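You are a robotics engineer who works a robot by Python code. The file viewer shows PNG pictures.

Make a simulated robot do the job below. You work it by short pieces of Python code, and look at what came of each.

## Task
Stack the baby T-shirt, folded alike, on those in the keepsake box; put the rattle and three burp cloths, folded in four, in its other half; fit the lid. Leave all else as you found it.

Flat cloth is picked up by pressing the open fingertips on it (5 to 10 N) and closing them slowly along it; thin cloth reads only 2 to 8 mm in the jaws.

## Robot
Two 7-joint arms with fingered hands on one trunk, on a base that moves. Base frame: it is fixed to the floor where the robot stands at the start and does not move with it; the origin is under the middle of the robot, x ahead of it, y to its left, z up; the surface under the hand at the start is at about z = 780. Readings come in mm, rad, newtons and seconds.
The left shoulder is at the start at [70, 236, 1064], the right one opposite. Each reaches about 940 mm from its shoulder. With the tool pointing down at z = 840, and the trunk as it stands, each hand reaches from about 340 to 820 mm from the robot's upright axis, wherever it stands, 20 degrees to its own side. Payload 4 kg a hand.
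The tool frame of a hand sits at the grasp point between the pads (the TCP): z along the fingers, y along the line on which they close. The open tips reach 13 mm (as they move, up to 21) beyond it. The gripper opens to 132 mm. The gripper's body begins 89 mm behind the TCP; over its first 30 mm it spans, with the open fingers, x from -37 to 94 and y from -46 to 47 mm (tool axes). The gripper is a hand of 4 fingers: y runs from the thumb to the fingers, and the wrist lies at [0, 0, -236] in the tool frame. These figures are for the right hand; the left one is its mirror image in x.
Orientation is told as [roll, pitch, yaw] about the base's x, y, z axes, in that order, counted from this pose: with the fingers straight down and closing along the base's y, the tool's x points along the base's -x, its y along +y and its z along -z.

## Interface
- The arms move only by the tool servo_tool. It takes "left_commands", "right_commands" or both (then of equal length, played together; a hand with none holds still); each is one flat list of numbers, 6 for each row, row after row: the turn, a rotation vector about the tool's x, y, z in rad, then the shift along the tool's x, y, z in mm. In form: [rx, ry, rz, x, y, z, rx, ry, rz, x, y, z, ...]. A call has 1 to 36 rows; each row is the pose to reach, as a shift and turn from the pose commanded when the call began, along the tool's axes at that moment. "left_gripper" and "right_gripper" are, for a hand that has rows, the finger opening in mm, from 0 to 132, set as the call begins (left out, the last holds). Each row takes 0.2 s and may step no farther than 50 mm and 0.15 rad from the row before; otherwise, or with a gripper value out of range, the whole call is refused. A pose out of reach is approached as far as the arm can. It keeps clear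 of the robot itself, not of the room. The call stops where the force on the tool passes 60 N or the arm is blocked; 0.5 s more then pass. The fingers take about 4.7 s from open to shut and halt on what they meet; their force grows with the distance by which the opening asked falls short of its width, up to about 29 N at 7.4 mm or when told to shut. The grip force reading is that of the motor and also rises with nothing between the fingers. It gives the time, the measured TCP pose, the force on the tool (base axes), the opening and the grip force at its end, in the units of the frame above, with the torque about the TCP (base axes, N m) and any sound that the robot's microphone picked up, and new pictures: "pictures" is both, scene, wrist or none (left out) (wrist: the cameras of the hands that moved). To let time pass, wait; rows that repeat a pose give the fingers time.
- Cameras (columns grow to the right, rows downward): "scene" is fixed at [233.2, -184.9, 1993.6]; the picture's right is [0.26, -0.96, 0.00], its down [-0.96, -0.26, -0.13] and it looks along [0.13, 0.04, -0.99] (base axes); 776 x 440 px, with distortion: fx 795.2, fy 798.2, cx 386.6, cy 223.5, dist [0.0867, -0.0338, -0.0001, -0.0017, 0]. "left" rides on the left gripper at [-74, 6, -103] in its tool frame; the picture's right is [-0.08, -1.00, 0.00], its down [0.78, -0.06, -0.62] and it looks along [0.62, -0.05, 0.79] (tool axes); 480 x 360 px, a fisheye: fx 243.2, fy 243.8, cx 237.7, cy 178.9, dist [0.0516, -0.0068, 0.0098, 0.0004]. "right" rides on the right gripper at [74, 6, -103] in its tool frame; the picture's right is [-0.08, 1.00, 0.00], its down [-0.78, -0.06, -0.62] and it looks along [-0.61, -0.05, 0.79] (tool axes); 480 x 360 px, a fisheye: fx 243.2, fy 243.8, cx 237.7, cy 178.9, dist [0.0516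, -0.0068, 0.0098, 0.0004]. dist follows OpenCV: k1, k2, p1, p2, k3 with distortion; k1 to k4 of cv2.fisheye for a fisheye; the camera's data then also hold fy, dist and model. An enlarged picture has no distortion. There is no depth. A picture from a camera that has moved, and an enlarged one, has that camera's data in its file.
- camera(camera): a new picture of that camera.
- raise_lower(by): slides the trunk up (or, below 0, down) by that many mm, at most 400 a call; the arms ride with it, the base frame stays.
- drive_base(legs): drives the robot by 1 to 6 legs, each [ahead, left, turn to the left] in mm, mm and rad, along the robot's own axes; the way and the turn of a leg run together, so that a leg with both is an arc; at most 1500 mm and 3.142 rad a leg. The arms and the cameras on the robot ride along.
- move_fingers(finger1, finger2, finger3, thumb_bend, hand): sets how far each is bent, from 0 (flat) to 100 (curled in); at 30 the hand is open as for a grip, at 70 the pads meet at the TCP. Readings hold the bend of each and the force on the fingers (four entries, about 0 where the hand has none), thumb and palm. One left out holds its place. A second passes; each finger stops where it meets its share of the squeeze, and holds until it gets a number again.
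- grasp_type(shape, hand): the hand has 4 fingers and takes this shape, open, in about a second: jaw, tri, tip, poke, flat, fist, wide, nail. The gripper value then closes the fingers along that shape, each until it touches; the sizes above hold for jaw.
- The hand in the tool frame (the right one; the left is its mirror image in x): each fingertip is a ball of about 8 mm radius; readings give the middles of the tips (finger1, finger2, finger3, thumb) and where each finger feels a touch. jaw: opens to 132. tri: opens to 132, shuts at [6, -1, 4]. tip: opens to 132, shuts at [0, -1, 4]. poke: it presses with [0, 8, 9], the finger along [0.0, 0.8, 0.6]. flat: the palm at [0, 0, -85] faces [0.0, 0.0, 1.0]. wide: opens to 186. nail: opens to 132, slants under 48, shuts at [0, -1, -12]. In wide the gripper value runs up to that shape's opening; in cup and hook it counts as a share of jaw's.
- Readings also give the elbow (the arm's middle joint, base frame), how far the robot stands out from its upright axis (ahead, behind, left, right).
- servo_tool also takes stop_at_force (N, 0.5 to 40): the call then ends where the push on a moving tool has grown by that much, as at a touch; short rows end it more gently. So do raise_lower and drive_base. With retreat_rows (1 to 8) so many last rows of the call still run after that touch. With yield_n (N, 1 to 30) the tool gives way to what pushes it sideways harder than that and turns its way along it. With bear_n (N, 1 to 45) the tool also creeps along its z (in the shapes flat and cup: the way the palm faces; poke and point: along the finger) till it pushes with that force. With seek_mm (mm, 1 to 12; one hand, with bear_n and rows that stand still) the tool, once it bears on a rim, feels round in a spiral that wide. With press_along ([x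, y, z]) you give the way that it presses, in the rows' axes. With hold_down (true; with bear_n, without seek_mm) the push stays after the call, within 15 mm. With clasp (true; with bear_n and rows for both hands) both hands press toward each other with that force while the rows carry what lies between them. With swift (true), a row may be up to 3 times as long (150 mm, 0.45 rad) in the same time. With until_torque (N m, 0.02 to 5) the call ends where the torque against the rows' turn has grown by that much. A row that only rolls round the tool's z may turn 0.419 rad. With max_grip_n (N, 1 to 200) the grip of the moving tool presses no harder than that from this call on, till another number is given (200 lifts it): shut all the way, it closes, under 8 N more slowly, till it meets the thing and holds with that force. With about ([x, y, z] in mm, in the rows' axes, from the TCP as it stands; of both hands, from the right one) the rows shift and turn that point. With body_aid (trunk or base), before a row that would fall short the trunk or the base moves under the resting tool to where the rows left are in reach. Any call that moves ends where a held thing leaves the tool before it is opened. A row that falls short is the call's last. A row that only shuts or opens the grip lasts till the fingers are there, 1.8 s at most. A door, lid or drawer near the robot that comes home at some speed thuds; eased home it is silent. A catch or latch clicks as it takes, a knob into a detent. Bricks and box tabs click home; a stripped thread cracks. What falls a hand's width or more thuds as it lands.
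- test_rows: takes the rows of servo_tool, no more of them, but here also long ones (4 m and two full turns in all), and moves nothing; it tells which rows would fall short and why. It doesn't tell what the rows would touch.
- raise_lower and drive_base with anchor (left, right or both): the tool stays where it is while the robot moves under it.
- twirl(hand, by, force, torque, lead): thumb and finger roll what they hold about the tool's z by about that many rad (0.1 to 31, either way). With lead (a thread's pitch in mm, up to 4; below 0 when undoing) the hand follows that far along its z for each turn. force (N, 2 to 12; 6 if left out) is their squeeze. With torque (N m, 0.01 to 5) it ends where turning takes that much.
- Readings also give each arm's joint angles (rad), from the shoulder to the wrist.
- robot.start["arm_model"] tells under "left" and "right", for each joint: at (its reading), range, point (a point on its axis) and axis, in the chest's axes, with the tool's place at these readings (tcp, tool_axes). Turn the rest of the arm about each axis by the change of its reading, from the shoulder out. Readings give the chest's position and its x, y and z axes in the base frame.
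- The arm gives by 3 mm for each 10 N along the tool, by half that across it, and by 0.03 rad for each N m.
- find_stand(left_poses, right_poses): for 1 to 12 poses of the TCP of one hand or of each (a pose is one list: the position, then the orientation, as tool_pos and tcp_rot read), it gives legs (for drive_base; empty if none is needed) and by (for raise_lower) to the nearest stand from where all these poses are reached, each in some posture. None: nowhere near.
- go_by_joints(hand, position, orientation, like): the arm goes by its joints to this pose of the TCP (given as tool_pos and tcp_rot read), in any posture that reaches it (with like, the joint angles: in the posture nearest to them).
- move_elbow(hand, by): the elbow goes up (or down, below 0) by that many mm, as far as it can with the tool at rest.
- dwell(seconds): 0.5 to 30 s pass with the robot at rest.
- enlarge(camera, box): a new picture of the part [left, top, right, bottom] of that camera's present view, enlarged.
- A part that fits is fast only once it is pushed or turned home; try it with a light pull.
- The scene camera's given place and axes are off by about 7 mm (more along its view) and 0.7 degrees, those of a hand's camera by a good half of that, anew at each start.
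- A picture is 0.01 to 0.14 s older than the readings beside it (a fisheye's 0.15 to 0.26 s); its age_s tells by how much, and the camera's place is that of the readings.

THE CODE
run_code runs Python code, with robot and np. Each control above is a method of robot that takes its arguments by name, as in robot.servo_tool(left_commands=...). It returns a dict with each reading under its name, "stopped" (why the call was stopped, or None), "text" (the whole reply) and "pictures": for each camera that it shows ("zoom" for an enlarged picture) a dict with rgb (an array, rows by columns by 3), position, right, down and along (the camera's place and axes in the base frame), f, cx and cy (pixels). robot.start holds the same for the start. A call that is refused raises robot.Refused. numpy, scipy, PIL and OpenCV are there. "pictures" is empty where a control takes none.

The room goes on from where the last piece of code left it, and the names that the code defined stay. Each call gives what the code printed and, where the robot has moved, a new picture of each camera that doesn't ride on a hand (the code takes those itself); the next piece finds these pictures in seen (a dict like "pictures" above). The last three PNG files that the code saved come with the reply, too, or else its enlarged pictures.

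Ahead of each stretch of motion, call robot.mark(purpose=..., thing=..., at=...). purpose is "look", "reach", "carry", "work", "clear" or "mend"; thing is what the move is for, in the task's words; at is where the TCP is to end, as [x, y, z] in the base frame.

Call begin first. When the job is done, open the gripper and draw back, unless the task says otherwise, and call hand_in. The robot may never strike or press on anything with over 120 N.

Request:
begin()

```text
The code runs in /workdir/runs/start0.
clock: 0.0
left_tool_pos: [487.9, 5.8, 1017.2]
left_tcp_rot: [-0.002, -0.002, -0.009]
left_contact_force: [0.0, 0.0, 0.0]
left_ft_torque: [0.0, 0.0, 0.0]
left_gripper_width: 132.0
left_grasp_force: 0.0
left_shape: jaw
left_bend: [30.0, 30.0, 30.0, 30.0]
left_finger forces: [0.1, 0.0, 0.1, 0.1, 0.0, 0.0]
left_fingertips: [[-23.3, 74.4, 4.7], [-0.2, 73.5, 5.3], [22.9, 73.9, 4.8], [-0.4, -76.2, 4.5]]
left_joint angles: [2.503, 0.108, -2.039, 1.588, -1.22, 0.915, -1.728]
left_elbow: [288.8, 244.9, 1334.8]
right_tool_pos: [402.5, -399.7, 929.4]
right_tcp_rot: [-0.005, 0.0, -0.005]
right_contact_force: [0.0, 0.0, 0.0]
right_ft_torque: [0.0, 0.0, 0.0]
right_gripper_width: 132.0
right_grasp_force: 0.1
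right_shape: jaw
right_bend: [30.0, 30.0, 30.0, 30.0]
right_finger forces: [0.1, 0.0, 0.0, 0.1, 0.0, 0.1]
right_fingertips: [[22.6, 75.4, 5.3], [-0.2, 74.1, 5.2], [-22.7, 73.8, 4.4], [-0.1, -74.7, 4.4]]
right_joint angles: [-0.098, 2.285, 0.223, 2.129, -1.213, 0.627, 0.801]
right_elbow: [123.0, -493.0, 1292.0]
trunk travel left (down, up): [-543.0, 397.0]
robot x, y, heading: [2.5, -1.0, -0.003]
stands out: [590.0, 290.0, 310.0, 580.0]
chest position: [2.9, -1.5, 1063.3]
chest axes: [[1.0, 0.0, -0.0027], [0.0, 1.0, 0.0015], [0.0027, -0.0015, 1.0]]
at 0 s; pictures: scene
```

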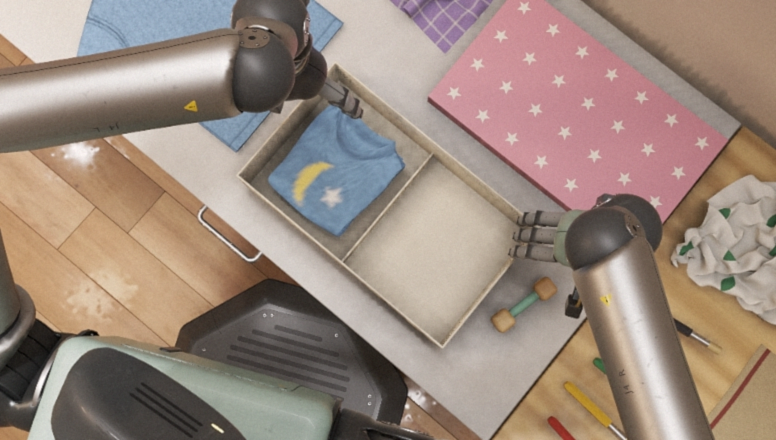

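```python
import os, json
from PIL import Image
print(os.getcwd(), os.listdir('.'))
print({k:(v if k not in ('pictures',) else None) for k,v in robot.start.items() if k!='text'})
p=robot.start['pictures']['scene']
print({k:v for k,v in p.items() if k!='rgb'})
def save(p,name,scale=1):
    im=Image.fromarray(p['rgb'] if isinstance(p,dict) else p)
    if scale!=1: im=im.resize((int(im.width*scale),int(im.height*scale)),Image.BICUBIC)
    im.save(name)
save(p,'scene0.png',2)
l=robot.camera(camera='left'); r=robot.camera(camera='right')
print(l['text'])
L0=l['pictures']['left']; R0=r['pictures']['right']
save(L0,'l0.png',2); save(R0,'r0.png',2)
print({k:v for k,v in L0.items() if k!='rgb'})
```

```text
/workdir/runs/start0 ['now.json', '.link', '.new', '.mark', '.shown', 'printed.txt', 'pics']
{'stopped': None, 'clock': 0.0, 'left_tool_pos': [487.9, 5.8, 1017.2], 'left_tcp_rot': [-0.002, -0.002, -0.009], 'left_contact_force': [0.0, 0.0, 0.0], 'left_ft_torque': [0.0, 0.0, 0.0], 'left_gripper_width': 132.0, 'left_grasp_force': 0.0, 'left_shape': 'jaw', 'left_bend': [30.0, 30.0, 30.0, 30.0], 'left_finger forces': [0.1, 0.0, 0.1, 0.1, 0.0, 0.0], 'left_fingertips': [[-23.3, 74.4, 4.7], [-0.2, 73.5, 5.3], [22.9, 73.9, 4.8], [-0.4, -76.2, 4.5]], 'left_joint angles': [2.503, 0.108, -2.039, 1.588, -1.22, 0.915, -1.728], 'left_elbow': [288.8, 244.9, 1334.8], 'right_tool_pos': [402.5, -399.7, 929.4], 'right_tcp_rot': [-0.005, 0.0, -0.005], 'right_contact_force': [0.0, 0.0, 0.0], 'right_ft_torque': [0.0, 0.0, 0.0], 'right_gripper_width': 132.0, 'right_grasp_force': 0.1, 'right_shape': 'jaw', 'right_bend': [30.0, 30.0, 30.0, 30.0], 'right_finger forces': [0.1, 0.0, 0.0, 0.1, 0.0, 0.1], 'right_fingertips': [[22.6, 75.4, 5.3], [-0.2, 74.1, 5.2], [-22.7, 73.8, 4.4], [-0.1, -74.7, 4.4]], 'right_joint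 angles': [-0.098, 2.285, 0.223, 2.129, -1.213, 0.627, 0.801], 'right_elbow': [123.0, -493.0, 1292.0], 'trunk travel left (down, up)': [-543.0, 397.0], 'robot x, y, heading': [2.5, -1.0, -0.003], 'stands out': [590.0, 290.0, 310.0, 580.0], 'chest position': [2.9, -1.5, 1063.3], 'chest axes': [[1.0, 0.0, -0.0027], [0.0, 1.0, 0.0015], [0.0027, -0.0015, 1.0]], 'pictures': None, 'arm_model': {'left': {'at': [2.50315, 0.10873, -2.03785, 1.58842, -1.22086, 0.91508, -1.7284], 'range': [[-1.15192, 2.96706], [-0.40143, 2.56563], [-2.56563, 2.56563], [0.03491, 2.51327], [-1.46608, 1.46608], [-2.00713, 2.00713], [-3.00197, 3.00197]], 'point': [[67.1, 163.8, 0.2], [67.1, 237.1, 0.1], [128.6, 248.5, 83.5], [285.3, 247.3, 272.0], [418.7, 0.9, 240.4], [480.5, 9.9, 192.9], [480.9, 9.7, 137.9]], 'axis': [[0.0, -1.0, 0.0015], [-0.8047, 0.0009, 0.5937], [-0.5902, -0.1096, -0.7998], [0.6896, 0.4467, -0.5701], [-0.5975, -0.0939, -0.7963], [-0.148, 0.989, -0.0056], [-0.0069, 0.0046, 1.0]], 'slides': [False, False, False, False, False, False, False], 'tcp': [482.2, 8.8, -43.4], 'tool_axes': [[-0.9999, 0.009, -0.0069], [0.009, 0.9999, -0.0046], [0.0069, -0.0046, -1.0]]}, 'right': {'at': [-0.09774, 2.28481, 0.2241, 2.12948, -1.21353, 0.62588, 0.80058], 'range': [[-1.15192, 2.96706], [-0.40143, 2.56563], [-2.56563, 2.56563], [0.03491, 2.51327], [-1.46608, 1.46608], [-2.00713, 2.00713], [-3.00197, 3.00197]], 'point': [[67.1, -160.7, 0.7], [67.1, -233.9, 0.8], [73.6, -312.6, 68.9], [119.6, -491.5, 230.0], [362.8, -362.5, 169.4], [396.0, -395.2, 106.2], [396.3, -395.6, 51.2]], 'axis': [[0.0, -1.0, 0.0015], [-0.9955, 0.0001, 0.0948], [0.0621, -0.7548, 0.6531], [-0.1514, 0.6396, 0.7536], [0.5755, -0.5628, 0.5933], [0.6999, 0.7142, -0.0015], [0.0056, -0.0075, -1.0]], 'slides': [False, False, False, False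, False, False, False], 'tcp': [397.4, -397.0, -130.2], 'tool_axes': [[-1.0, 0.0051, -0.0056], [0.0051, 1.0, -0.0075], [0.0056, -0.0075, -1.0]]}}}
{'position': array([ 233.2, -184.9, 1993.6]), 'right': array([ 0.2629, -0.9648,  0.    ]), 'down': array([-0.9562, -0.2605, -0.1338]), 'along': array([ 0.1291,  0.0352, -0.991 ]), 'f': 795.2, 'cx': 386.6, 'cy': 223.5, 'fy': 798.2, 'dist': array([ 0.0867, -0.0338, -0.0001, -0.0017,  0.    ]), 'model': 'radial', 'age_s': 0.046}
taken
{'position': array([ 561.6,   11.4, 1122. ]), 'right': array([ 0.0697, -0.9976,  0.0019]), 'down': array([-0.7861, -0.0538,  0.6158]), 'along': array([-0.6141, -0.0444, -0.7879]), 'f': 243.2, 'cx': 237.7, 'cy': 178.9, 'fy': 243.8, 'dist': array([ 0.0516, -0.0068,  0.0098,  0.0004]), 'model': 'fisheye', 'age_s': 0.243}
at 0 s; pictures: scene0.png, l0.png, r0.png
```

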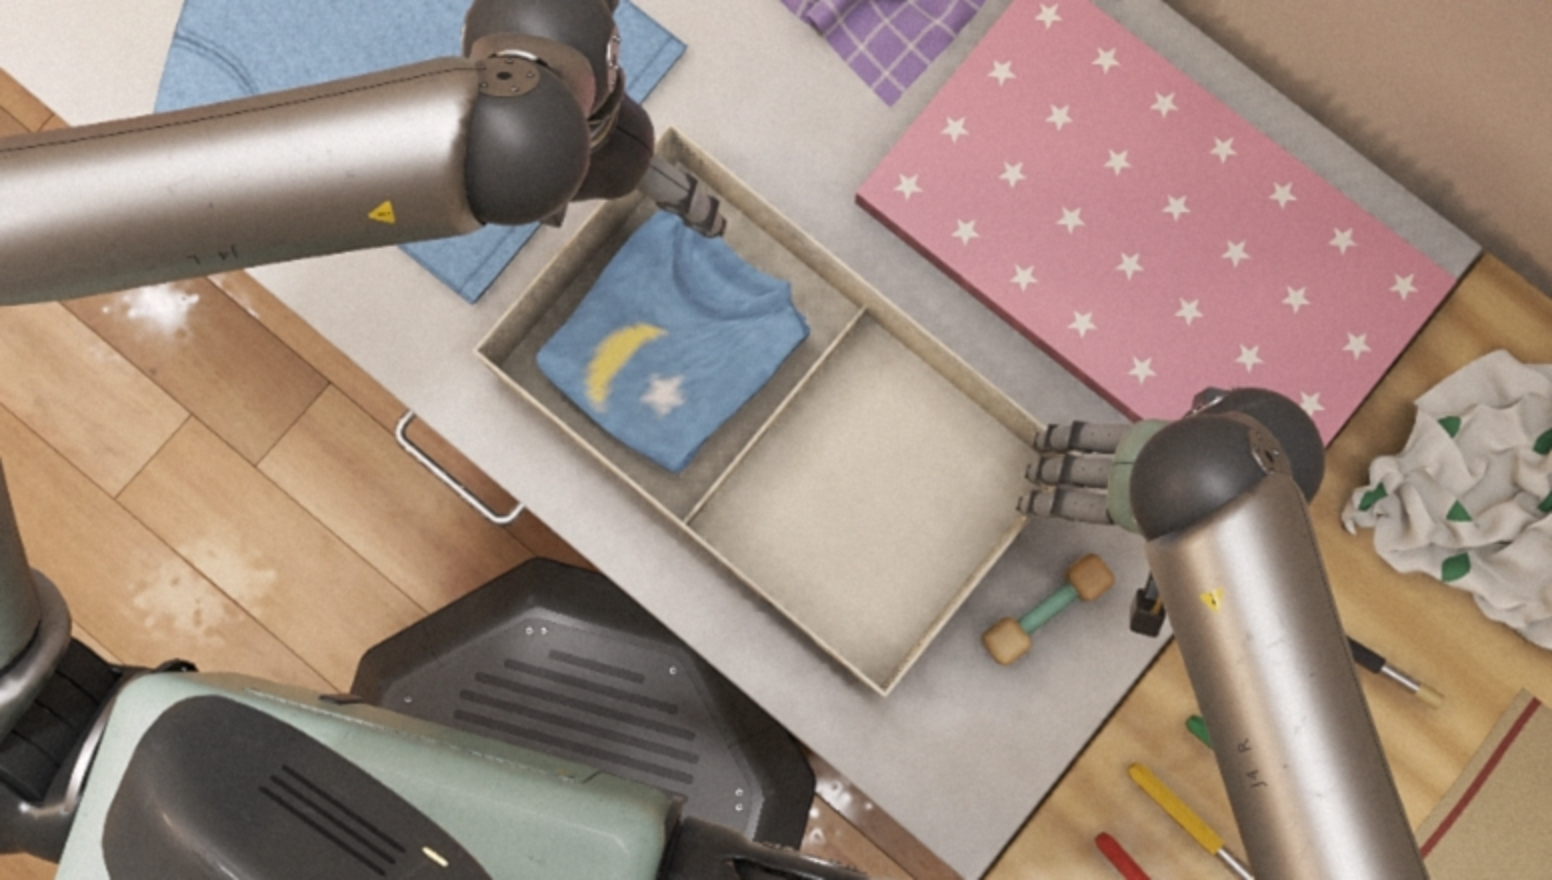

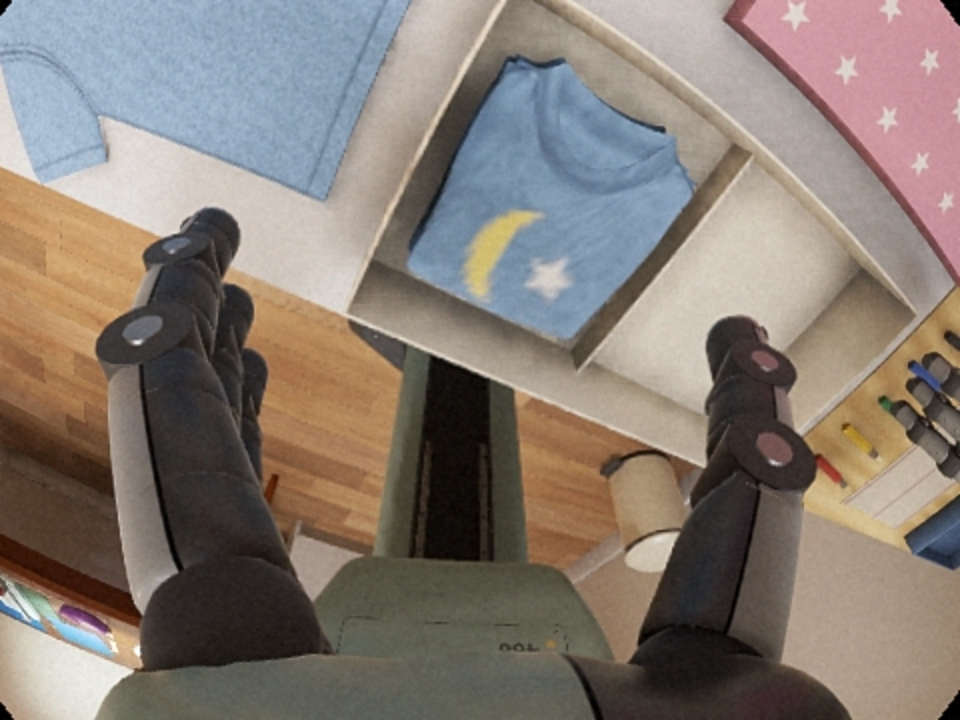

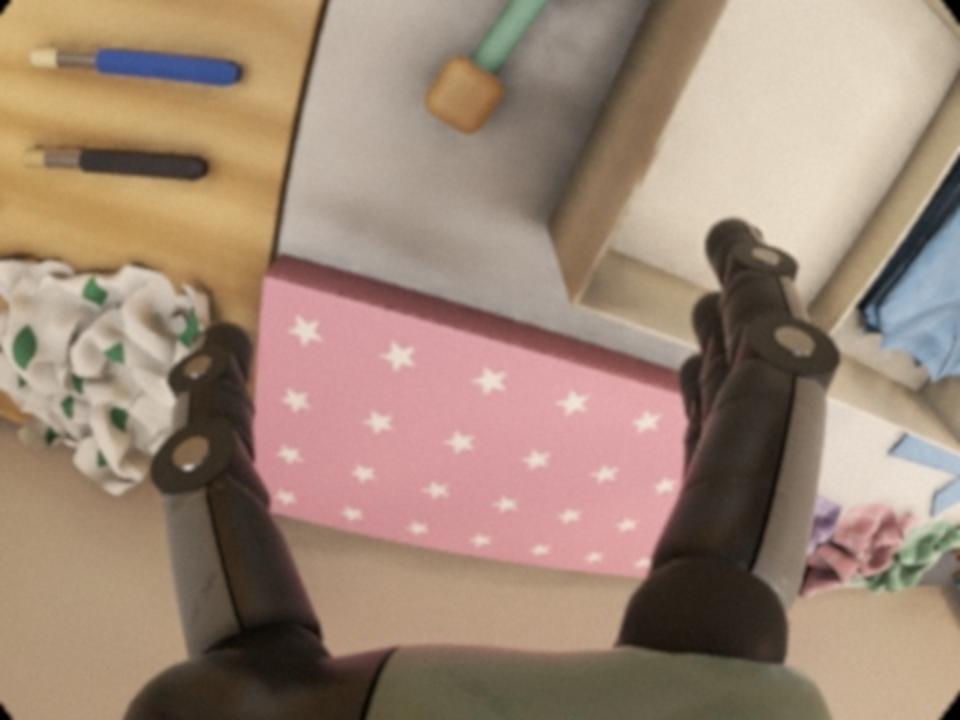

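```python
import cv2
from scipy.spatial.transform import Rotation as Rot
np.set_printoptions(precision=2,suppress=True,linewidth=160)
def camR(p): return np.stack([p['right'],p['down'],p['along']],1)
def ray(p,uv):
    uv=np.atleast_2d(np.array(uv,float))
    K=np.array([[p['f'],0,p['cx']],[0,p.get('fy',p['f']),p['cy']],[0,0,1]])
    if p.get('model')=='fisheye':
        x=(uv[:,0]-K[0,2])/K[0,0]; y=(uv[:,1]-K[1,2])/K[1,1]
        td=np.hypot(x,y); k=p['dist']; t=td.copy()
        for _ in range(20):
            f=t*(1+k[0]*t**2+k[1]*t**4+k[2]*t**6+k[3]*t**8)-td
            t-=f/(1+3*k[0]*t**2+5*k[1]*t**4+7*k[2]*t**6+9*k[3]*t**8)
        s=np.sin(t)/np.maximum(td,1e-9)
        d=np.stack([x*s,y*s,np.cos(t)],1)
    elif p.get('dist') is not None and p.get('model')=='radial':
        n=cv2.undistortPoints(uv.reshape(-1,1,2),K,np.array(p['dist'])).reshape(-1,2)
        d=np.c_[n,np.ones(len(n))]
    else:
        d=np.c_[(uv[:,0]-K[0,2])/K[0,0],(uv[:,1]-K[1,2])/K[1,1],np.ones(len(uv))]
    d=d@camR(p).T
    return d/np.linalg.norm(d,axis=1,keepdims=True)
def hit(p,uv,z):
    d=ray(p,uv); o=np.array(p['position'])
    t=(z-o[2])/d[:,2]
    r=o+d*t[:,None]
    return r if len(r)>1 else r[0]
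def proj(p,P):
    P=np.atleast_2d(np.array(P,float)); c=(P-np.array(p['position']))@camR(p)
    fx=p['f']; fy=p.get('fy',fx)
    if p.get('model')=='fisheye':
        r=np.hypot(c[:,0],c[:,1]); t=np.arctan2(r,c[:,2]); k=p['dist']
        td=t*(1+k[0]*t**2+k[1]*t**4+k[2]*t**6+k[3]*t**8)
        x=td*c[:,0]/np.maximum(r,1e-9); y=td*c[:,1]/np.maximum(r,1e-9)
    else:
        x=c[:,0]/c[:,2]; y=c[:,1]/c[:,2]
        if p.get('model')=='radial':
            k1,k2,p1,p2,k3=p['dist']; r2=x*x+y*y; g=1+k1*r2+k2*r2**2+k3*r2**3
            x,y=x*g+2*p1*x*y+p2*(r2+2*x*x), y*g+p1*(r2+2*y*y)+2*p2*x*y
    return np.c_[fx*x+p['cx'],fy*y+p['cy']]
def tri(*obs):
    A=np.zeros((3,3)); b=np.zeros(3)
    for p,uv in obs:
        d=ray(p,uv)[0]; M=np.eye(3)-np.outer(d,d); A+=M; b+=M@np.array(p['position'])
    X=np.linalg.solve(A,b)
    res=[np.linalg.norm(np.cross(X-np.array(p['position']),ray(p,uv)[0])) for p,uv in obs]
    return X,np.array(res)
S0=robot.start['pictures']['scene']
# table front edge, box corners
print(hit(S0,[(245/2,270/2),(975/2,875/2),(1480/2,247/2),(1165/2,0),(0,70/2)],780))
print('box rim near-left',tri((S0,(476/2,349/2)),(L0,(349/2,314/2))))
print('divider near',tri((S0,(688/2,522/2)),(L0,(579/2,371/2))))
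print('divider far',tri((S0,(866/2,307/2)),(L0,(753/2,154/2))))
print('shirt hem near',tri((S0,(474/2,302/2)),(L0,(326/2,200/2))))
print('lid corner',tri((S0,(858/2,195/2)),(L0,(741/2,21/2))))
print('star',tri((S0,(662/2,394/2)),(L0,(549/2,279/2))))
z=robot.enlarge(camera='scene',box=[220,70,440,260]); 
print({k:v for k,v in z['pictures']['zoom'].items() if k!='rgb'}, z['pictures']['zoom']['rgb'].shape)
save(z['pictures']['zoom'],'z1.png')
z=robot.enlarge(camera='left',box=[180,10,380,190]); save(z['pictures']['zoom'],'z2.png')
z=robot.enlarge(camera='right',box=[380,200,480,310]); save(z['pictures']['zoom'],'z3.png')
```

```text
[[ 416.72  288.07  780.  ]
 [ 124.01 -369.2   780.  ]
 [ 684.39 -627.51  780.  ]
 [ 816.16 -347.83  780.  ]
 [ 517.57  514.47  780.  ]]
box rim near-left (array([392.19,  79.57, 866.6 ]), array([0.02, 0.02]))
divider near (array([315.16, -94.7 , 814.75]), array([2.21, 2.21]))
divider far (array([ 508.91, -183.01,  812.21]), array([0.44, 0.44]))
shirt hem near (array([438.41, 111.  , 786.52]), array([0.67, 0.67]))
lid corner (array([ 593.46, -154.53,  804.81]), array([0.28, 0.28]))
star (array([402.05, -52.5 , 822.92]), array([0.44, 0.44]))
{'position': array([ 233.2, -184.9, 1993.6]), 'right': array([ 0.26, -0.96,  0.  ]), 'down': array([-0.96, -0.26, -0.13]), 'along': array([ 0.13,  0.04, -0.99]), 'f': 1864.2, 'cx': 519.7, 'cy': 357.1, 'age_s': 0.046} (443, 776, 3)
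at 0 s; pictures: z1.png, z2.png, z3.png
```

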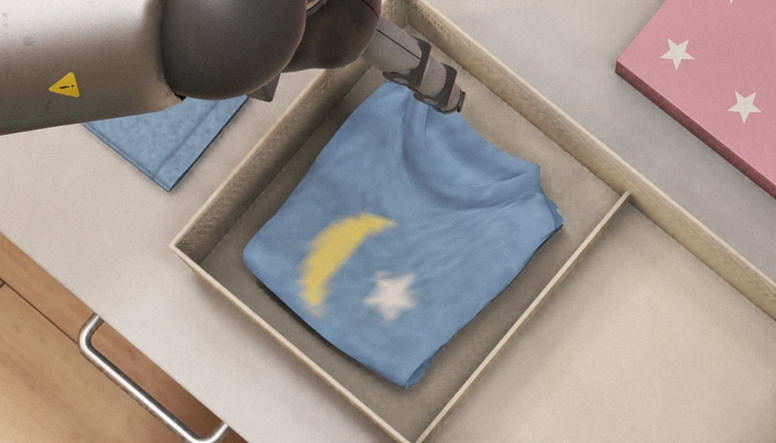

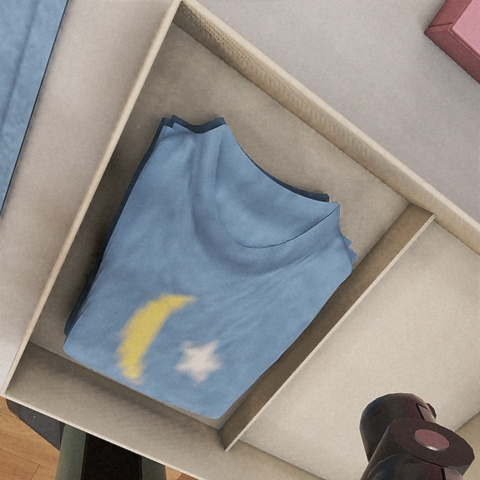

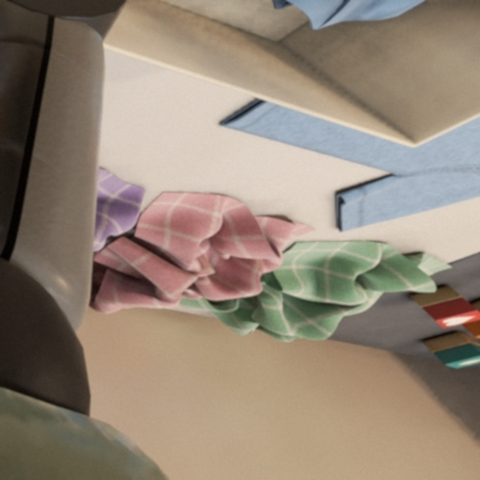

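```python
TH=np.radians(-24.0)
U=np.array([np.cos(TH),np.sin(TH),0]); V=np.array([-np.sin(TH),np.cos(TH),0]); Z=np.array([0,0,1.])
def W(u,v=None,z=None):
    if v is None: u,v,z=u
    return U*u+V*v+Z*z
def T(P):
    P=np.array(P,float); return np.stack([P@U,P@V,P[...,2]],-1)
from PIL import ImageDraw
def rect(p,u0,u1,v0,v1,z=780,s=1.0,grid=50,name=None):
    # up = +u, left = +v
    H=int((u1-u0)*s); Wd=int((v1-v0)*s)
    uu=u1-(np.arange(H)+.5)/s; vv=v1-(np.arange(Wd)+.5)/s
    UU,VV=np.meshgrid(uu,vv,indexing='ij')
    P=UU[...,None]*U+VV[...,None]*V+Z*z
    q=proj(p,P.reshape(-1,3)).reshape(H,Wd,2).astype(np.float32)
    c=(P-np.array(p['position']))@camR(p)
    ang=np.arctan2(np.hypot(c[...,0],c[...,1]),c[...,2])
    q[ang>(1.35 if p.get('model')=='fisheye' else 0.8 if p.get('model')=='radial' else 1.45)]=-10
    im=cv2.remap(p['rgb'],q[...,0],q[...,1],cv2.INTER_CUBIC)
    if name is None: return im
    return gridsave(im,u0,u1,v0,v1,s,grid,name)
def gridsave(im,u0,u1,v0,v1,s,grid,name):
    I=Image.fromarray(im); d=ImageDraw.Draw(I,'RGBA'); H,Wd=im.shape[:2]
    if grid:
        for u in np.arange(np.ceil(u0/grid)*grid,u1,grid):
            y=(u1-u)*s; d.line([(0,y),(Wd,y)],fill=(255,255,0,70)); d.text((2,y-11),str(int(u)),fill=(255,0,0,255))
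        for v in np.arange(np.ceil(v0/grid)*grid,v1,grid):
            x=(v1-v)*s; d.line([(x,0),(x,H)],fill=(255,255,0,70)); d.text((x+2,2),str(int(v)),fill=(255,0,0,255))
    I.save(name); return im
rect(S0,150,950,-500,900,s=1.1,name='a.png');
rect(L0,150,950,-500,900,s=1.1,name='b.png');
rect(R0,150,950,-500,1300,s=0.9,name='c.png');
```

```text
at 0 s; pictures: a.png, b.png, c.png
```

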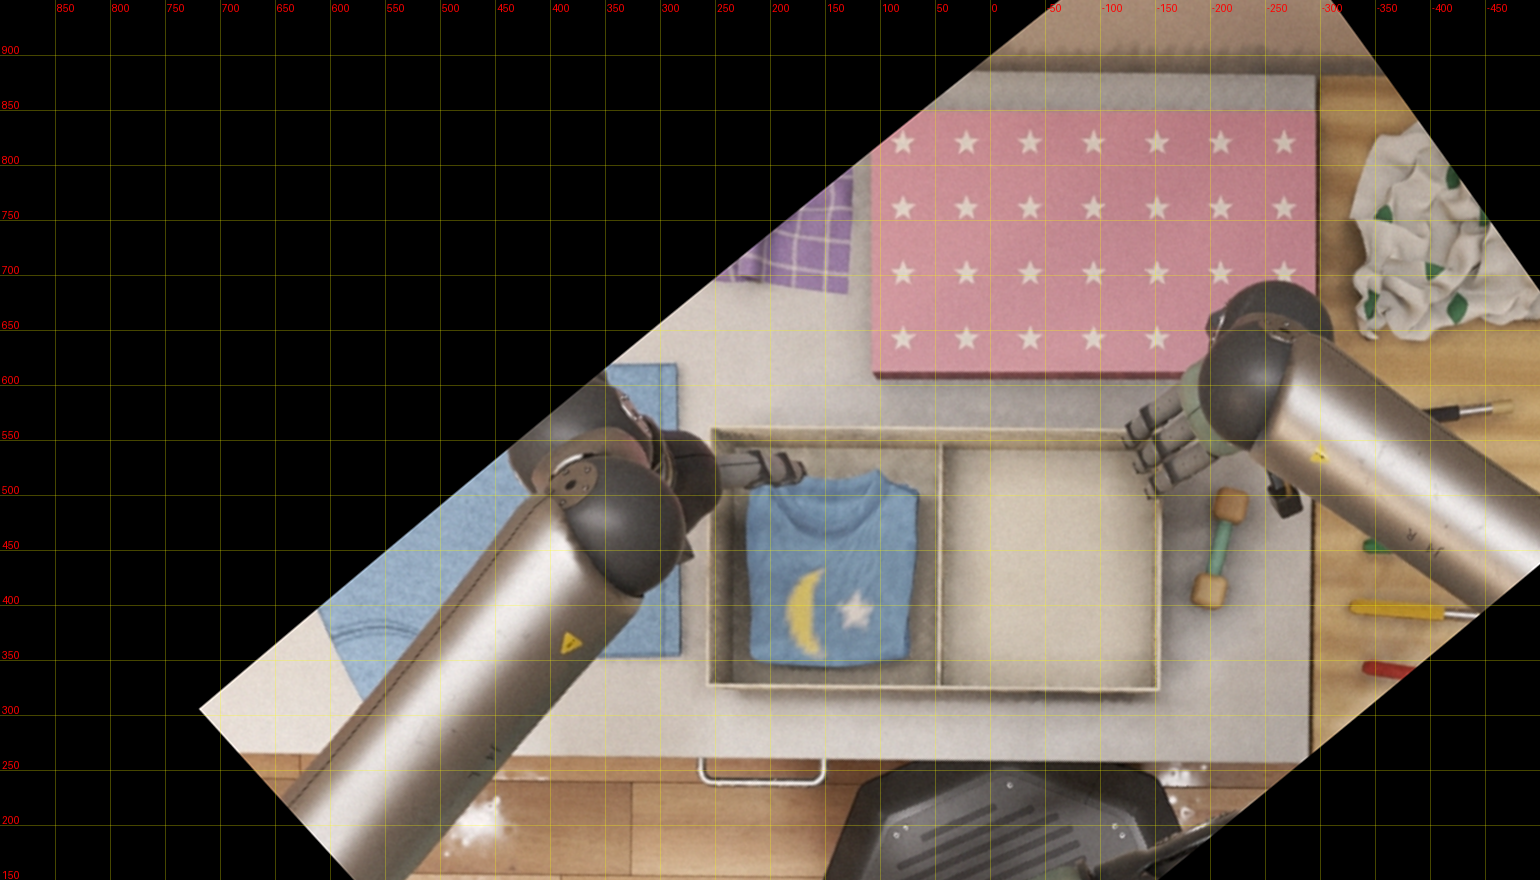

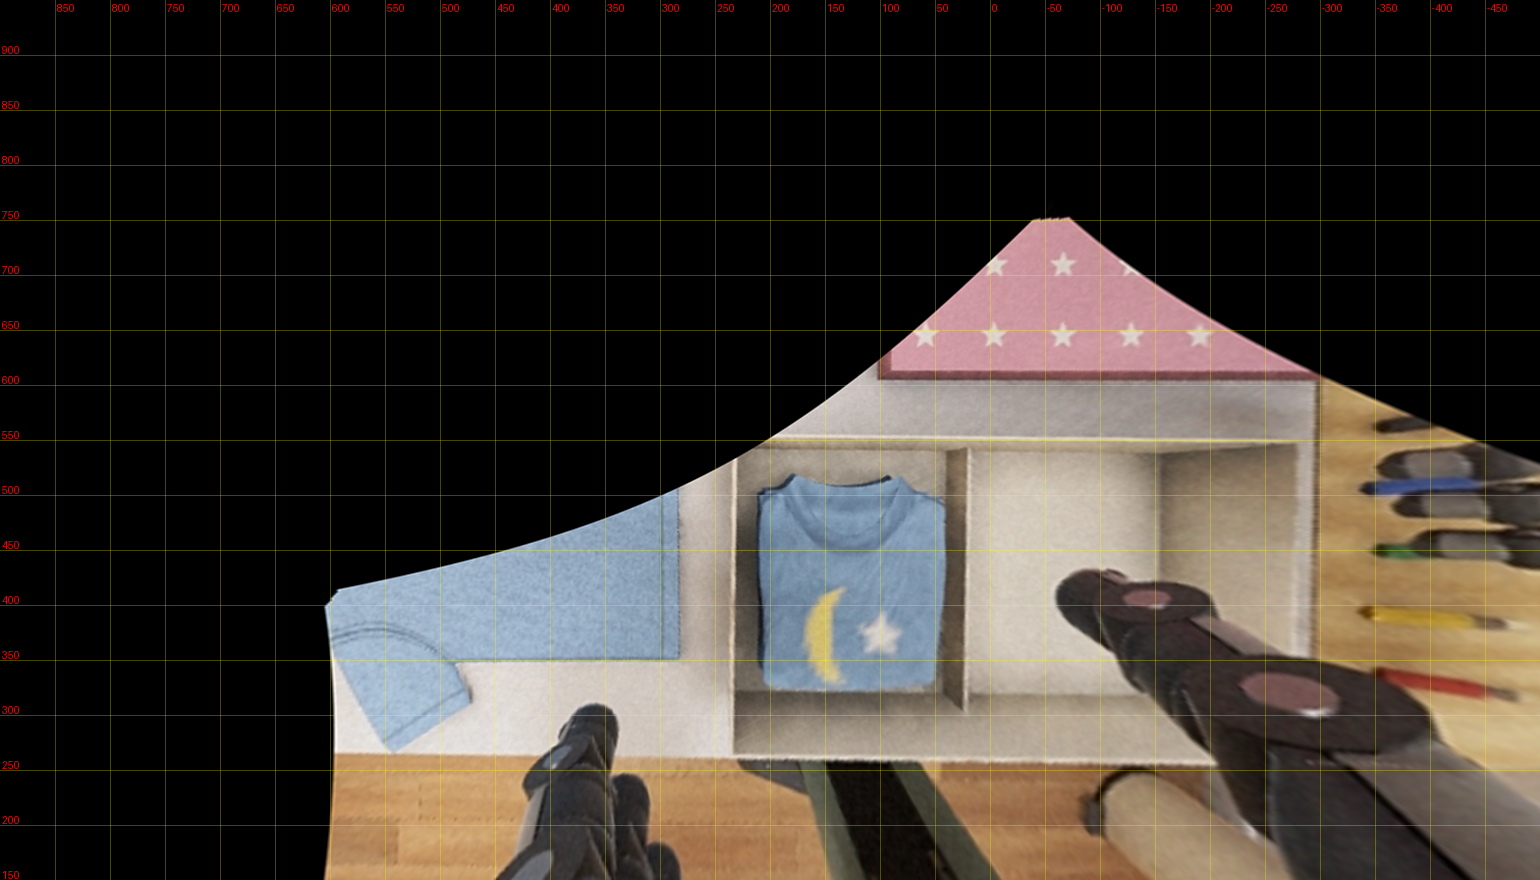

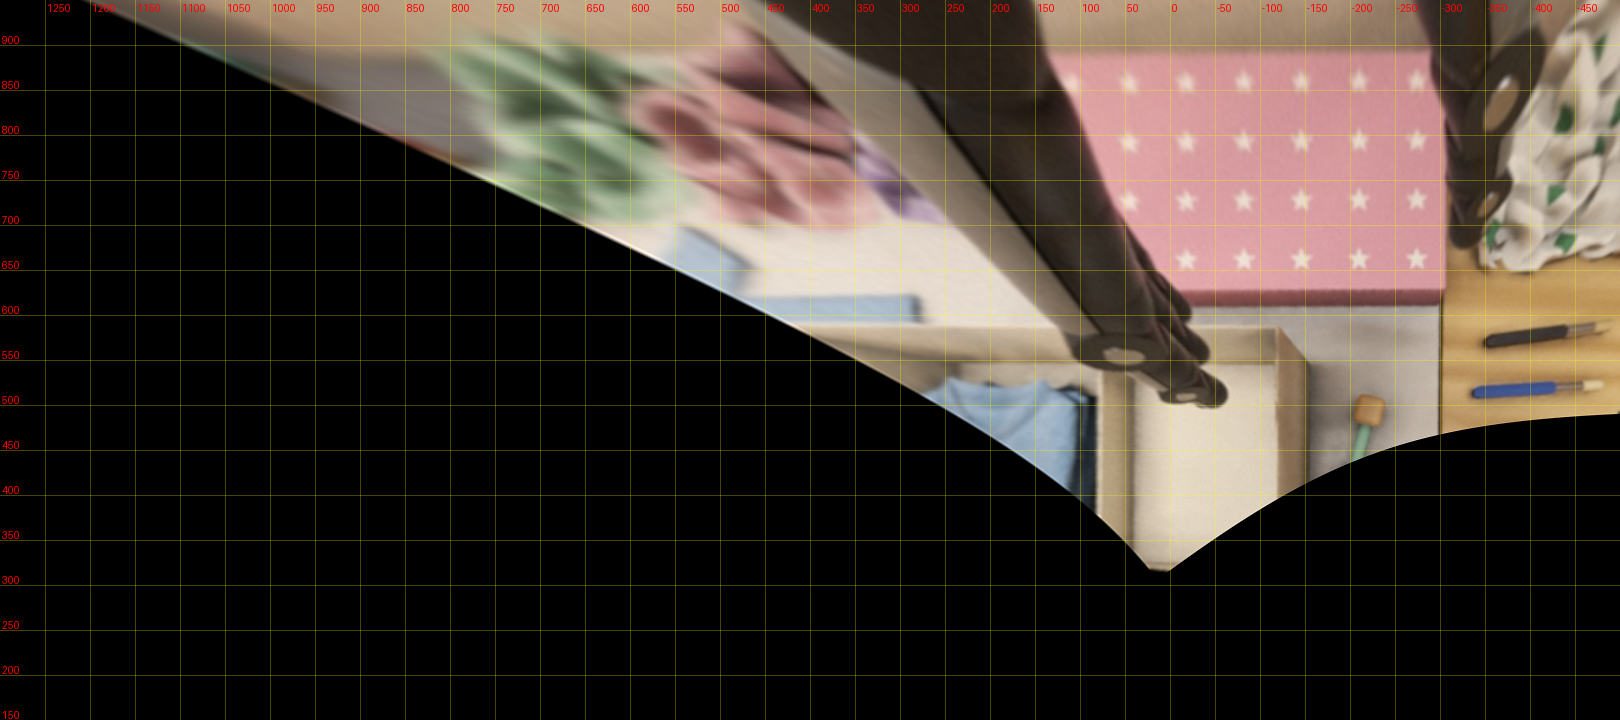

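```python
rect(L0,-1200,700,-1000,1500,z=0,s=0.5,grid=200,name='a.png');
rect(S0,-200,700,-700,900,z=200,s=0.8,grid=100,name='b.png');
z=robot.enlarge(camera='left',box=[0,130,200,360]); save(z['pictures']['zoom'],'c.png',1.5)
AM=robot.start['arm_model']
def fk(side,q):
    m=AM[side]; Rm=np.eye(3); t=np.zeros(3); pts=[]
    for i in range(7):
        p=Rm@np.array(m['point'][i])+t; a=Rm@np.array(m['axis'][i]); a/=np.linalg.norm(a)
        pts.append(p)
        Q=Rot.from_rotvec(a*(q[i]-m['at'][i])).as_matrix()
        Rm=Q@Rm; t=Q@(t-p)+p
    return Rm@np.array(m['tcp'])+t, Rm@np.array(m['tool_axes']).T, pts
for s in ('left','right'):
    print(fk(s,AM[s]['at'])[:2]); print(np.array(fk(s,np.zeros(7))[2]))
```

```text
(array([482.2,   8.8, -43.4]), array([[-1.  ,  0.01,  0.01],
       [ 0.01,  1.  , -0.  ],
       [-0.01, -0.  , -1.  ]]))
[[  67.1   163.8     0.2 ]
 [  67.11  237.1     0.08]
 [  67.43  236.91 -104.17]
 [  99.51  236.45 -347.19]
 [  68.9   236.05 -627.49]
 [  69.17  235.91 -705.95]
 [  69.3   235.77 -760.96]]
(array([ 397.4, -397. , -130.2]), array([[-1.  ,  0.01,  0.01],
       [ 0.01,  1.  , -0.01],
       [-0.01, -0.01, -1.  ]]))
[[  67.1  -160.7     0.7 ]
 [  67.1  -233.9     0.8 ]
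 [  67.42 -234.06 -103.48]
 [  99.42 -234.44 -346.48]
 [  68.77 -234.89 -626.69]
 [  68.97 -234.98 -705.21]
 [  69.13 -235.07 -760.22]]
at 0 s; pictures: a.png, b.png, c.png
```

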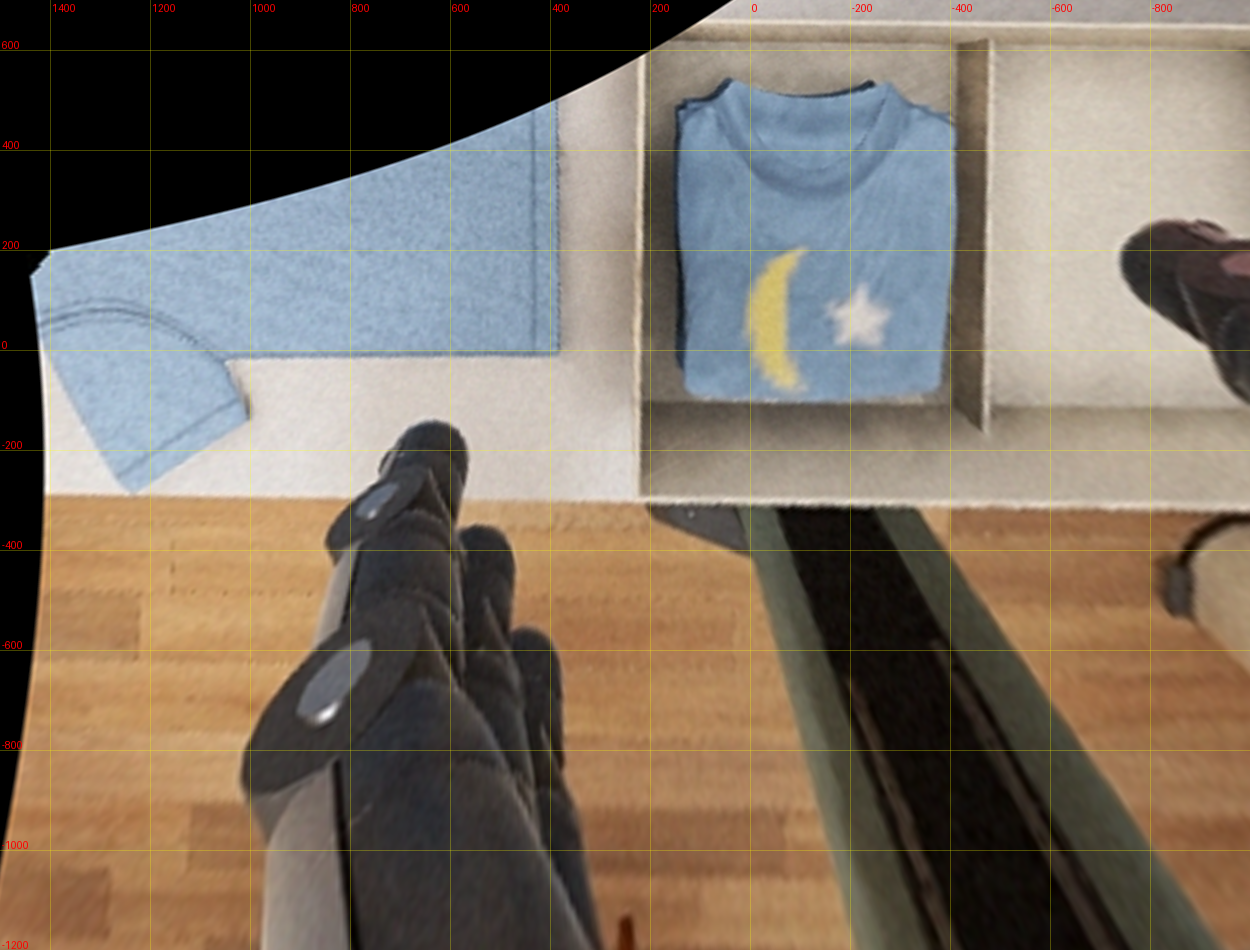

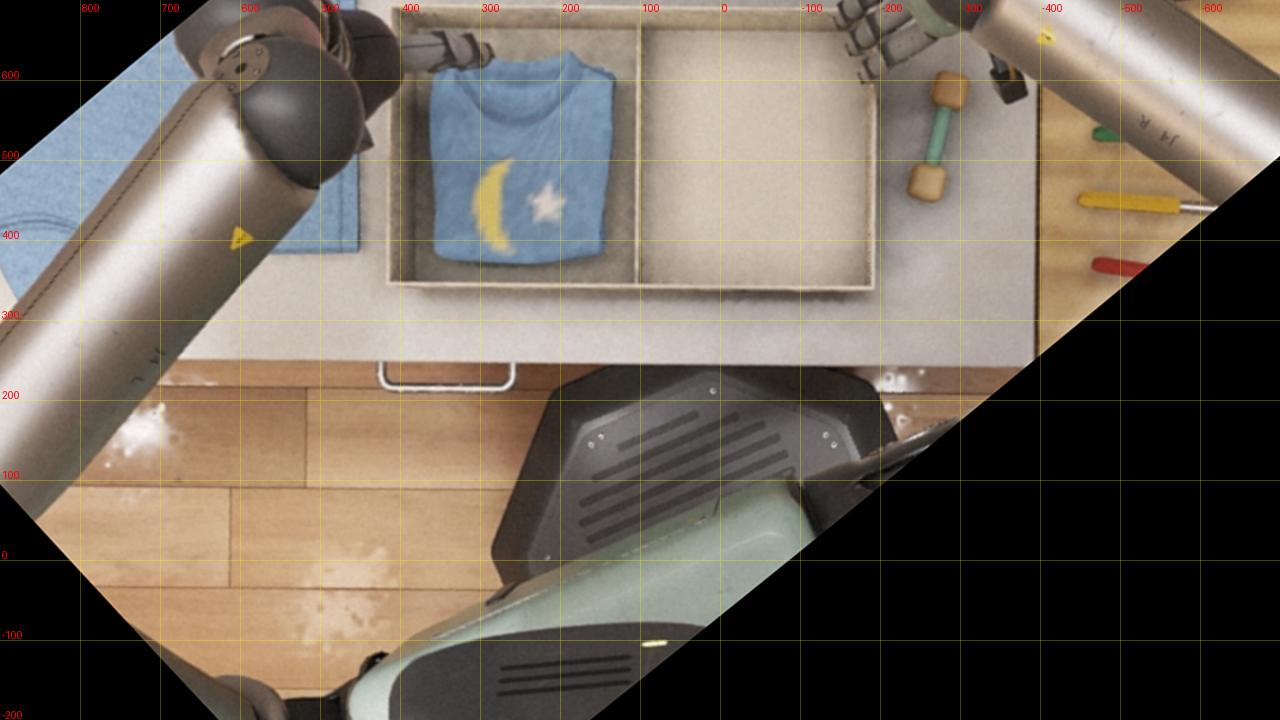

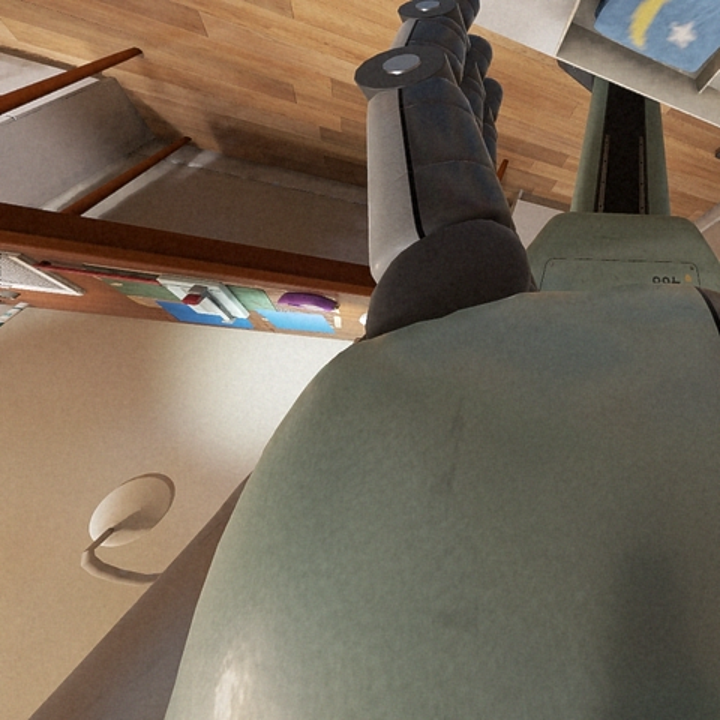

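```python
from scipy.optimize import least_squares
from scipy.spatial.transform import Slerp
R_DOWN=np.diag([-1.,1.,-1.])
def rpy2R(r): return Rot.from_euler('xyz',r).as_matrix()@R_DOWN
def R2rpy(Rm): return Rot.from_matrix(Rm@R_DOWN.T).as_euler('xyz')
def ori(yaw,lean_u=0,lean_v=0):
    # yaw (deg) in table frame (0: tool y along +v); lean: wrist displaced toward +u / +v by that many degrees
    Rm=Rot.from_rotvec(Z*(TH+np.radians(yaw))).as_matrix()@R_DOWN
    rv=V*np.radians(lean_u)-U*np.radians(lean_v)
    return Rot.from_rotvec(rv).as_matrix()@Rm
def ik(side,pT,Rm,base,zc,q0=None,n=6):
    # base=(u,v) of the axis, heading TH, zc chest height
    Rc=Rot.from_rotvec(Z*TH).as_matrix()
    pc=Rc.T@(W(pT)-W(base[0],base[1],zc)); Rt=Rc.T@Rm
    rg=np.array(AM[side]['range']); mid=rg.mean(1); half=(rg[:,1]-rg[:,0])/2
    def f(q):
        p,Rq,_=fk(side,q)
        return np.r_[(p-pc),300*Rot.from_matrix(Rq@Rt.T).as_rotvec(),1.5*((q-mid)/half)**3]
    q0=np.array(AM[side]['at']) if q0 is None else q0
    r=least_squares(f,np.clip(q0,rg[:,0]+.05,rg[:,1]-.05),bounds=(rg[:,0]+.03,rg[:,1]-.03),max_nfev=60)
    return r.x,np.linalg.norm(r.fun[:6]),np.min(half-abs(r.x-mid))
for bu,zc in [(-40,1063),(-40,1163),(0,1163),(0,1230),(40,1200)]:
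    print('base',bu,zc)
    for side,pT,yaw in [('left',(295,510,797),90),('right',(355,320,797),90),('left',(680,510,797),90),('right',(620,320,797),90),('left',(486,600,950),0),('right',(510,140,840),90),('left',(760,600,800),90)]:
        q,e,m=ik(side,pT,ori(yaw),(bu,440),zc)
        print('  ',side,pT,q,round(e,1),round(m,2))
```

```text
base -40 1063
   left (295, 510, 797) [ 2.13  0.34 -1.96  2.37 -1.07  0.24  0.41] 0.0 0.14
   right (355, 320, 797) [-1.12  2.54  1.22  2.27 -1.24  0.22  0.07] 11.4 0.03
   left (680, 510, 797) [ 1.78 -0.21 -2.54  0.5  -1.14  0.96 -0.73] 12.1 0.03
   right (620, 320, 797) [-1.12  2.54  1.04  1.66 -1.04  0.29 -0.49] 103.9 0.03
   left (486, 600, 950) [ 2.44  0.39 -2.25  1.73 -1.18  0.74 -1.94] 0.0 0.29
   right (510, 140, 840) [-0.83  2.51  0.67  1.72 -1.08  0.52 -0.63] 0.0 0.06
   left (760, 600, 800) [ 1.74 -0.07 -2.54  0.42 -1.06  0.91 -0.85] 55.8 0.03
base -40 1163
   left (295, 510, 797) [ 1.86  0.29 -2.07  2.28 -1.08 -0.05  0.34] 0.0 0.23
   right (355, 320, 797) [-1.12  2.54  0.87  2.27 -0.92  0.01 -0.03] 42.6 0.03
   left (680, 510, 797) [ 1.59 -0.22 -2.54  0.41 -1.03  0.86 -0.68] 13.2 0.03
   right (620, 320, 797) [-1.12  2.54  0.81  1.73 -0.77  0.22 -0.44] 130.5 0.03
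   left (486, 600, 950) [ 2.21  0.46 -2.19  1.8  -1.15  0.49 -1.88] 0.0 0.32
   right (510, 140, 840) [-1.03  2.5   0.65  1.7  -0.95  0.35 -0.6 ] 0.0 0.06
   left (760, 600, 800) [ 1.58 -0.08 -2.54  0.35 -0.93  0.83 -0.79] 56.7 0.03
base 0 1163
   left (295, 510, 797) [ 1.86  0.24 -2.07  2.39 -1.07 -0.1   0.49] 0.0 0.12
   right (355, 320, 797) [-1.12  2.54  0.87  2.38 -0.93 -0.04  0.06] 40.2 0.03
   left (680, 510, 797) [ 1.66 -0.1  -2.3   0.68 -1.13  0.62 -0.68] 0.0 0.26
   right (620, 320, 797) [-1.12  2.54  0.82  1.79 -0.8   0.2  -0.4 ] 110.9 0.03
   left (486, 600, 950) [ 2.24  0.52 -2.16  1.96 -1.15  0.45 -1.78] 0.0 0.31
   right (510, 140, 840) [-0.97  2.44  0.62  1.87 -0.94  0.29 -0.54] 0.0 0.13
   left (760, 600, 800) [ 1.59 -0.08 -2.54  0.38 -1.    0.85 -0.82] 29.1 0.03
base 0 1230
   left (295, 510, 797) [ 1.65  0.24 -2.13  2.27 -1.1  -0.28  0.38] 0.0 0.24
   right (355, 320, 797) [-1.12  2.54  0.64  2.35 -0.7  -0.14 -0.08] 72.6 0.03
   left (680, 510, 797) [ 1.53 -0.16 -2.42  0.54 -1.01  0.66 -0.65] 0.1 0.15
   right (620, 320, 797) [-1.12  2.54  0.68  1.83 -0.64  0.14 -0.4 ] 140.6 0.03
   left (486, 600, 950) [ 2.07  0.53 -2.14  1.96 -1.14  0.29 -1.78] 0.0 0.33
   right (510, 140, 840) [-1.12  2.47  0.59  1.81 -0.84  0.2  -0.54] 0.0 0.03
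   left (760, 600, 800) [ 1.47 -0.08 -2.54  0.34 -0.9   0.79 -0.77] 35.7 0.03
base 40 1200
   left (295, 510, 797) [ 1.74  0.15 -2.12  2.42 -1.09 -0.26  0.59] 0.0 0.09
   right (355, 320, 797) [-1.12  2.54  0.73  2.45 -0.8  -0.16  0.04] 57.8 0.03
   left (680, 510, 797) [ 1.62  0.05 -2.11  0.95 -1.16  0.35 -0.61] 0.0 0.31
   right (620, 320, 797) [-1.12  2.54  0.75  1.88 -0.73  0.15 -0.35] 108.8 0.03
   left (486, 600, 950) [ 2.17  0.58 -2.12  2.11 -1.15  0.32 -1.68] 0.0 0.32
   right (510, 140, 840) [-0.99  2.4   0.56  1.99 -0.88  0.16 -0.49] 0.0 0.16
   left (760, 600, 800) [ 1.53 -0.09 -2.54  0.39 -1.02  0.83 -0.82] 4.7 0.03
at 0 s; pictures: none, as the robot has not moved
```

```python
for s in ('left','right'):
    m=AM[s]; q=np.zeros(7); Rm=np.eye(3); ax=[]
    for i in range(7):
        a=Rm@np.array(m['axis'][i]); ax.append(a); Rm=Rot.from_rotvec(a*(q[i]-m['at'][i])).as_matrix()@Rm
    print(s,np.array(ax).round(1).tolist(), fk(s,q)[1].round(1).tolist())
for bu,zc in [(-10,1063),(-10,1163)]:
    print('base',bu,zc)
    for side,pT,yaw in [('right',(340,50,929),0),('right',(400,280,950),90),('right',(355,320,797),90),('right',(620,320,797),90),('right',(510,140,840),0),('right',(450,-210,797),0),('right',(486,600,797),0)]:
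      for q0 in ([2.1,0.4,-2.1,1.8,-1.1,0.5,0],[2.1,0.4,2.1,1.8,1.1,0.5,0]):
        q,e,m=ik(side,pT,ori(yaw),(bu,440),zc,np.array(q0))
        print('  ',side,pT,q,round(e,1),round(m,2),fk(side,q)[2][3])
```

```text
left [[0.0, -1.0, 0.0], [1.0, 0.0, 0.0], [-0.0, 0.0, 1.0], [0.0, -1.0, 0.0], [1.0, 0.0, 0.0], [0.0, -1.0, 0.0], [-0.0, 0.0, 1.0]] [[-0.0, 1.0, 0.0], [1.0, 0.0, -0.0], [-0.0, 0.0, -1.0]]
right [[0.0, -1.0, 0.0], [-1.0, -0.0, -0.0], [0.0, -0.0, -1.0], [0.0, -1.0, 0.0], [-1.0, -0.0, -0.0], [0.0, -1.0, 0.0], [0.0, -0.0, -1.0]] [[-0.0, 1.0, 0.0], [1.0, 0.0, -0.0], [-0.0, 0.0, -1.0]]
base -10 1063
   right (340, 50, 929) [ 2.87  1.03 -2.54  2.29 -1.44  0.55  0.99] 47.5 0.03 [ 143.73 -522.2   181.52]
   right (340, 50, 929) [ 2.67 -0.37  2.13  2.31  0.81  0.7   1.22] 0.0 0.03 [ 231.6  -132.14  291.04]
   right (400, 280, 950) [ 2.53  0.61 -2.08  2.17 -1.22  0.69 -0.09] 0.0 0.25 [ 251.42 -409.6   239.15]
   right (400, 280, 950) [ 2.77 -0.37  2.54  2.06  1.1   0.82  0.34] 93.5 0.03 [ 210.52 -124.    299.14]
   right (355, 320, 797) [ 2.14  0.52 -2.04  2.36 -1.11  0.24  0.21] 0.0 0.16 [ 339.93 -381.91  159.89]
   right (355, 320, 797) [ 2.48 -0.37  2.54  2.46  0.95  0.22 -0.13] 129.3 0.03 [ 290.67 -124.08  244.96]
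   right (620, 320, 797) [ 1.97  0.2  -2.21  1.26 -1.15  0.54 -0.53] 0.0 0.31 [ 392.36 -278.18  118.69]
   right (620, 320, 797) [ 1.99 -0.37  2.54  1.03  1.15  0.75  0.98] 32.3 0.03 [ 378.57 -124.28  113.14]
   right (510, 140, 840) [ 2.24  0.77 -2.28  1.82 -1.26  0.4   0.93] 0.0 0.2 [ 286.51 -459.53  151.14]
   right (510, 140, 840) [ 2.39 -0.35  2.5   1.87  0.81  0.57  1.76] 0.0 0.06 [ 313.01 -133.32  226.78]
   right (450, -210, 797) [ 2.25  1.21 -2.46  1.17 -1.44  0.3  -0.12] 0.0 0.03 [ 192.42 -551.55   71.78]
   right (450, -210, 797) [2.09 0.39 2.08 1.32 0.98 0.63 1.37] 0.0 0.49 [ 345.48 -389.65  141.87]
   right (486, 600, 797) [ 2.   -0.33 -2.04  1.22 -1.12  0.58  1.59] 0.0 0.07 [363.57 -94.48 120.45]
   right (486, 600, 797) [ 1.56 -0.37  2.54  0.21  1.44  0.66  2.97] 199.3 0.03 [ 397.18 -124.49  -26.11]
base -10 1163
   right (340, 50, 929) [ 2.63  1.23 -2.54  2.31 -1.44  0.27  0.93] 23.9 0.03 [ 154.59 -555.29  104.25]
   right (340, 50, 929) [ 2.46 -0.28  2.22  2.36  0.75  0.38  1.18] 0.0 0.12 [ 296.54 -162.07  253.49]
   right (400, 280, 950) [ 2.28  0.63 -2.08  2.24 -1.17  0.4  -0.02] 0.0 0.27 [ 301.75 -415.61  184.03]
   right (400, 280, 950) [ 2.56 -0.37  2.54  2.21  0.96  0.51  0.1 ] 100.4 0.03 [ 268.87 -124.05  263.24]
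   right (355, 320, 797) [ 1.85  0.48 -2.1   2.27 -1.11 -0.05  0.14] 0.0 0.24 [ 378.94 -371.29   75.17]
   right (355, 320, 797) [ 2.11 -0.37  2.54  2.36  1.   -0.06 -0.14] 128.7 0.03 [ 362.6  -124.22  150.15]
   right (620, 320, 797) [ 1.74  0.21 -2.13  1.17 -1.14  0.35 -0.58] 0.0 0.32 [ 410.17 -281.02   42.47]
   right (620, 320, 797) [ 1.81 -0.37  2.54  1.    0.99  0.65  0.88] 32.7 0.03 [ 393.81 -124.37   54.79]
   right (510, 140, 840) [ 1.95  0.82 -2.17  1.79 -1.22  0.19  0.92] 0.0 0.25 [ 310.47 -470.69   80.49]
   right (510, 140, 840) [ 2.17 -0.33  2.52  1.85  0.74  0.37  1.75] 0.0 0.04 [ 357.22 -136.92  168.37]
   right (450, -210, 797) [ 1.73  1.27 -2.01  1.12 -1.33  0.17 -0.14] 0.0 0.14 [ 198.4  -556.92    8.68]
   right (450, -210, 797) [1.83 0.42 2.12 1.23 1.01 0.43 1.44] 0.0 0.44 [ 368.23 -398.36   63.47]
   right (486, 600, 797) [ 1.72 -0.34 -2.02  1.11 -1.17  0.35  1.5 ] 0.0 0.06 [382.85 -90.04  36.27]
   right (486, 600, 797) [ 1.33 -0.37  2.54  0.06  1.27  0.77  2.97] 166.8 0.03 [ 381.62 -124.6  -103.03]
at 0 s; pictures: none, as the robot has not moved
```

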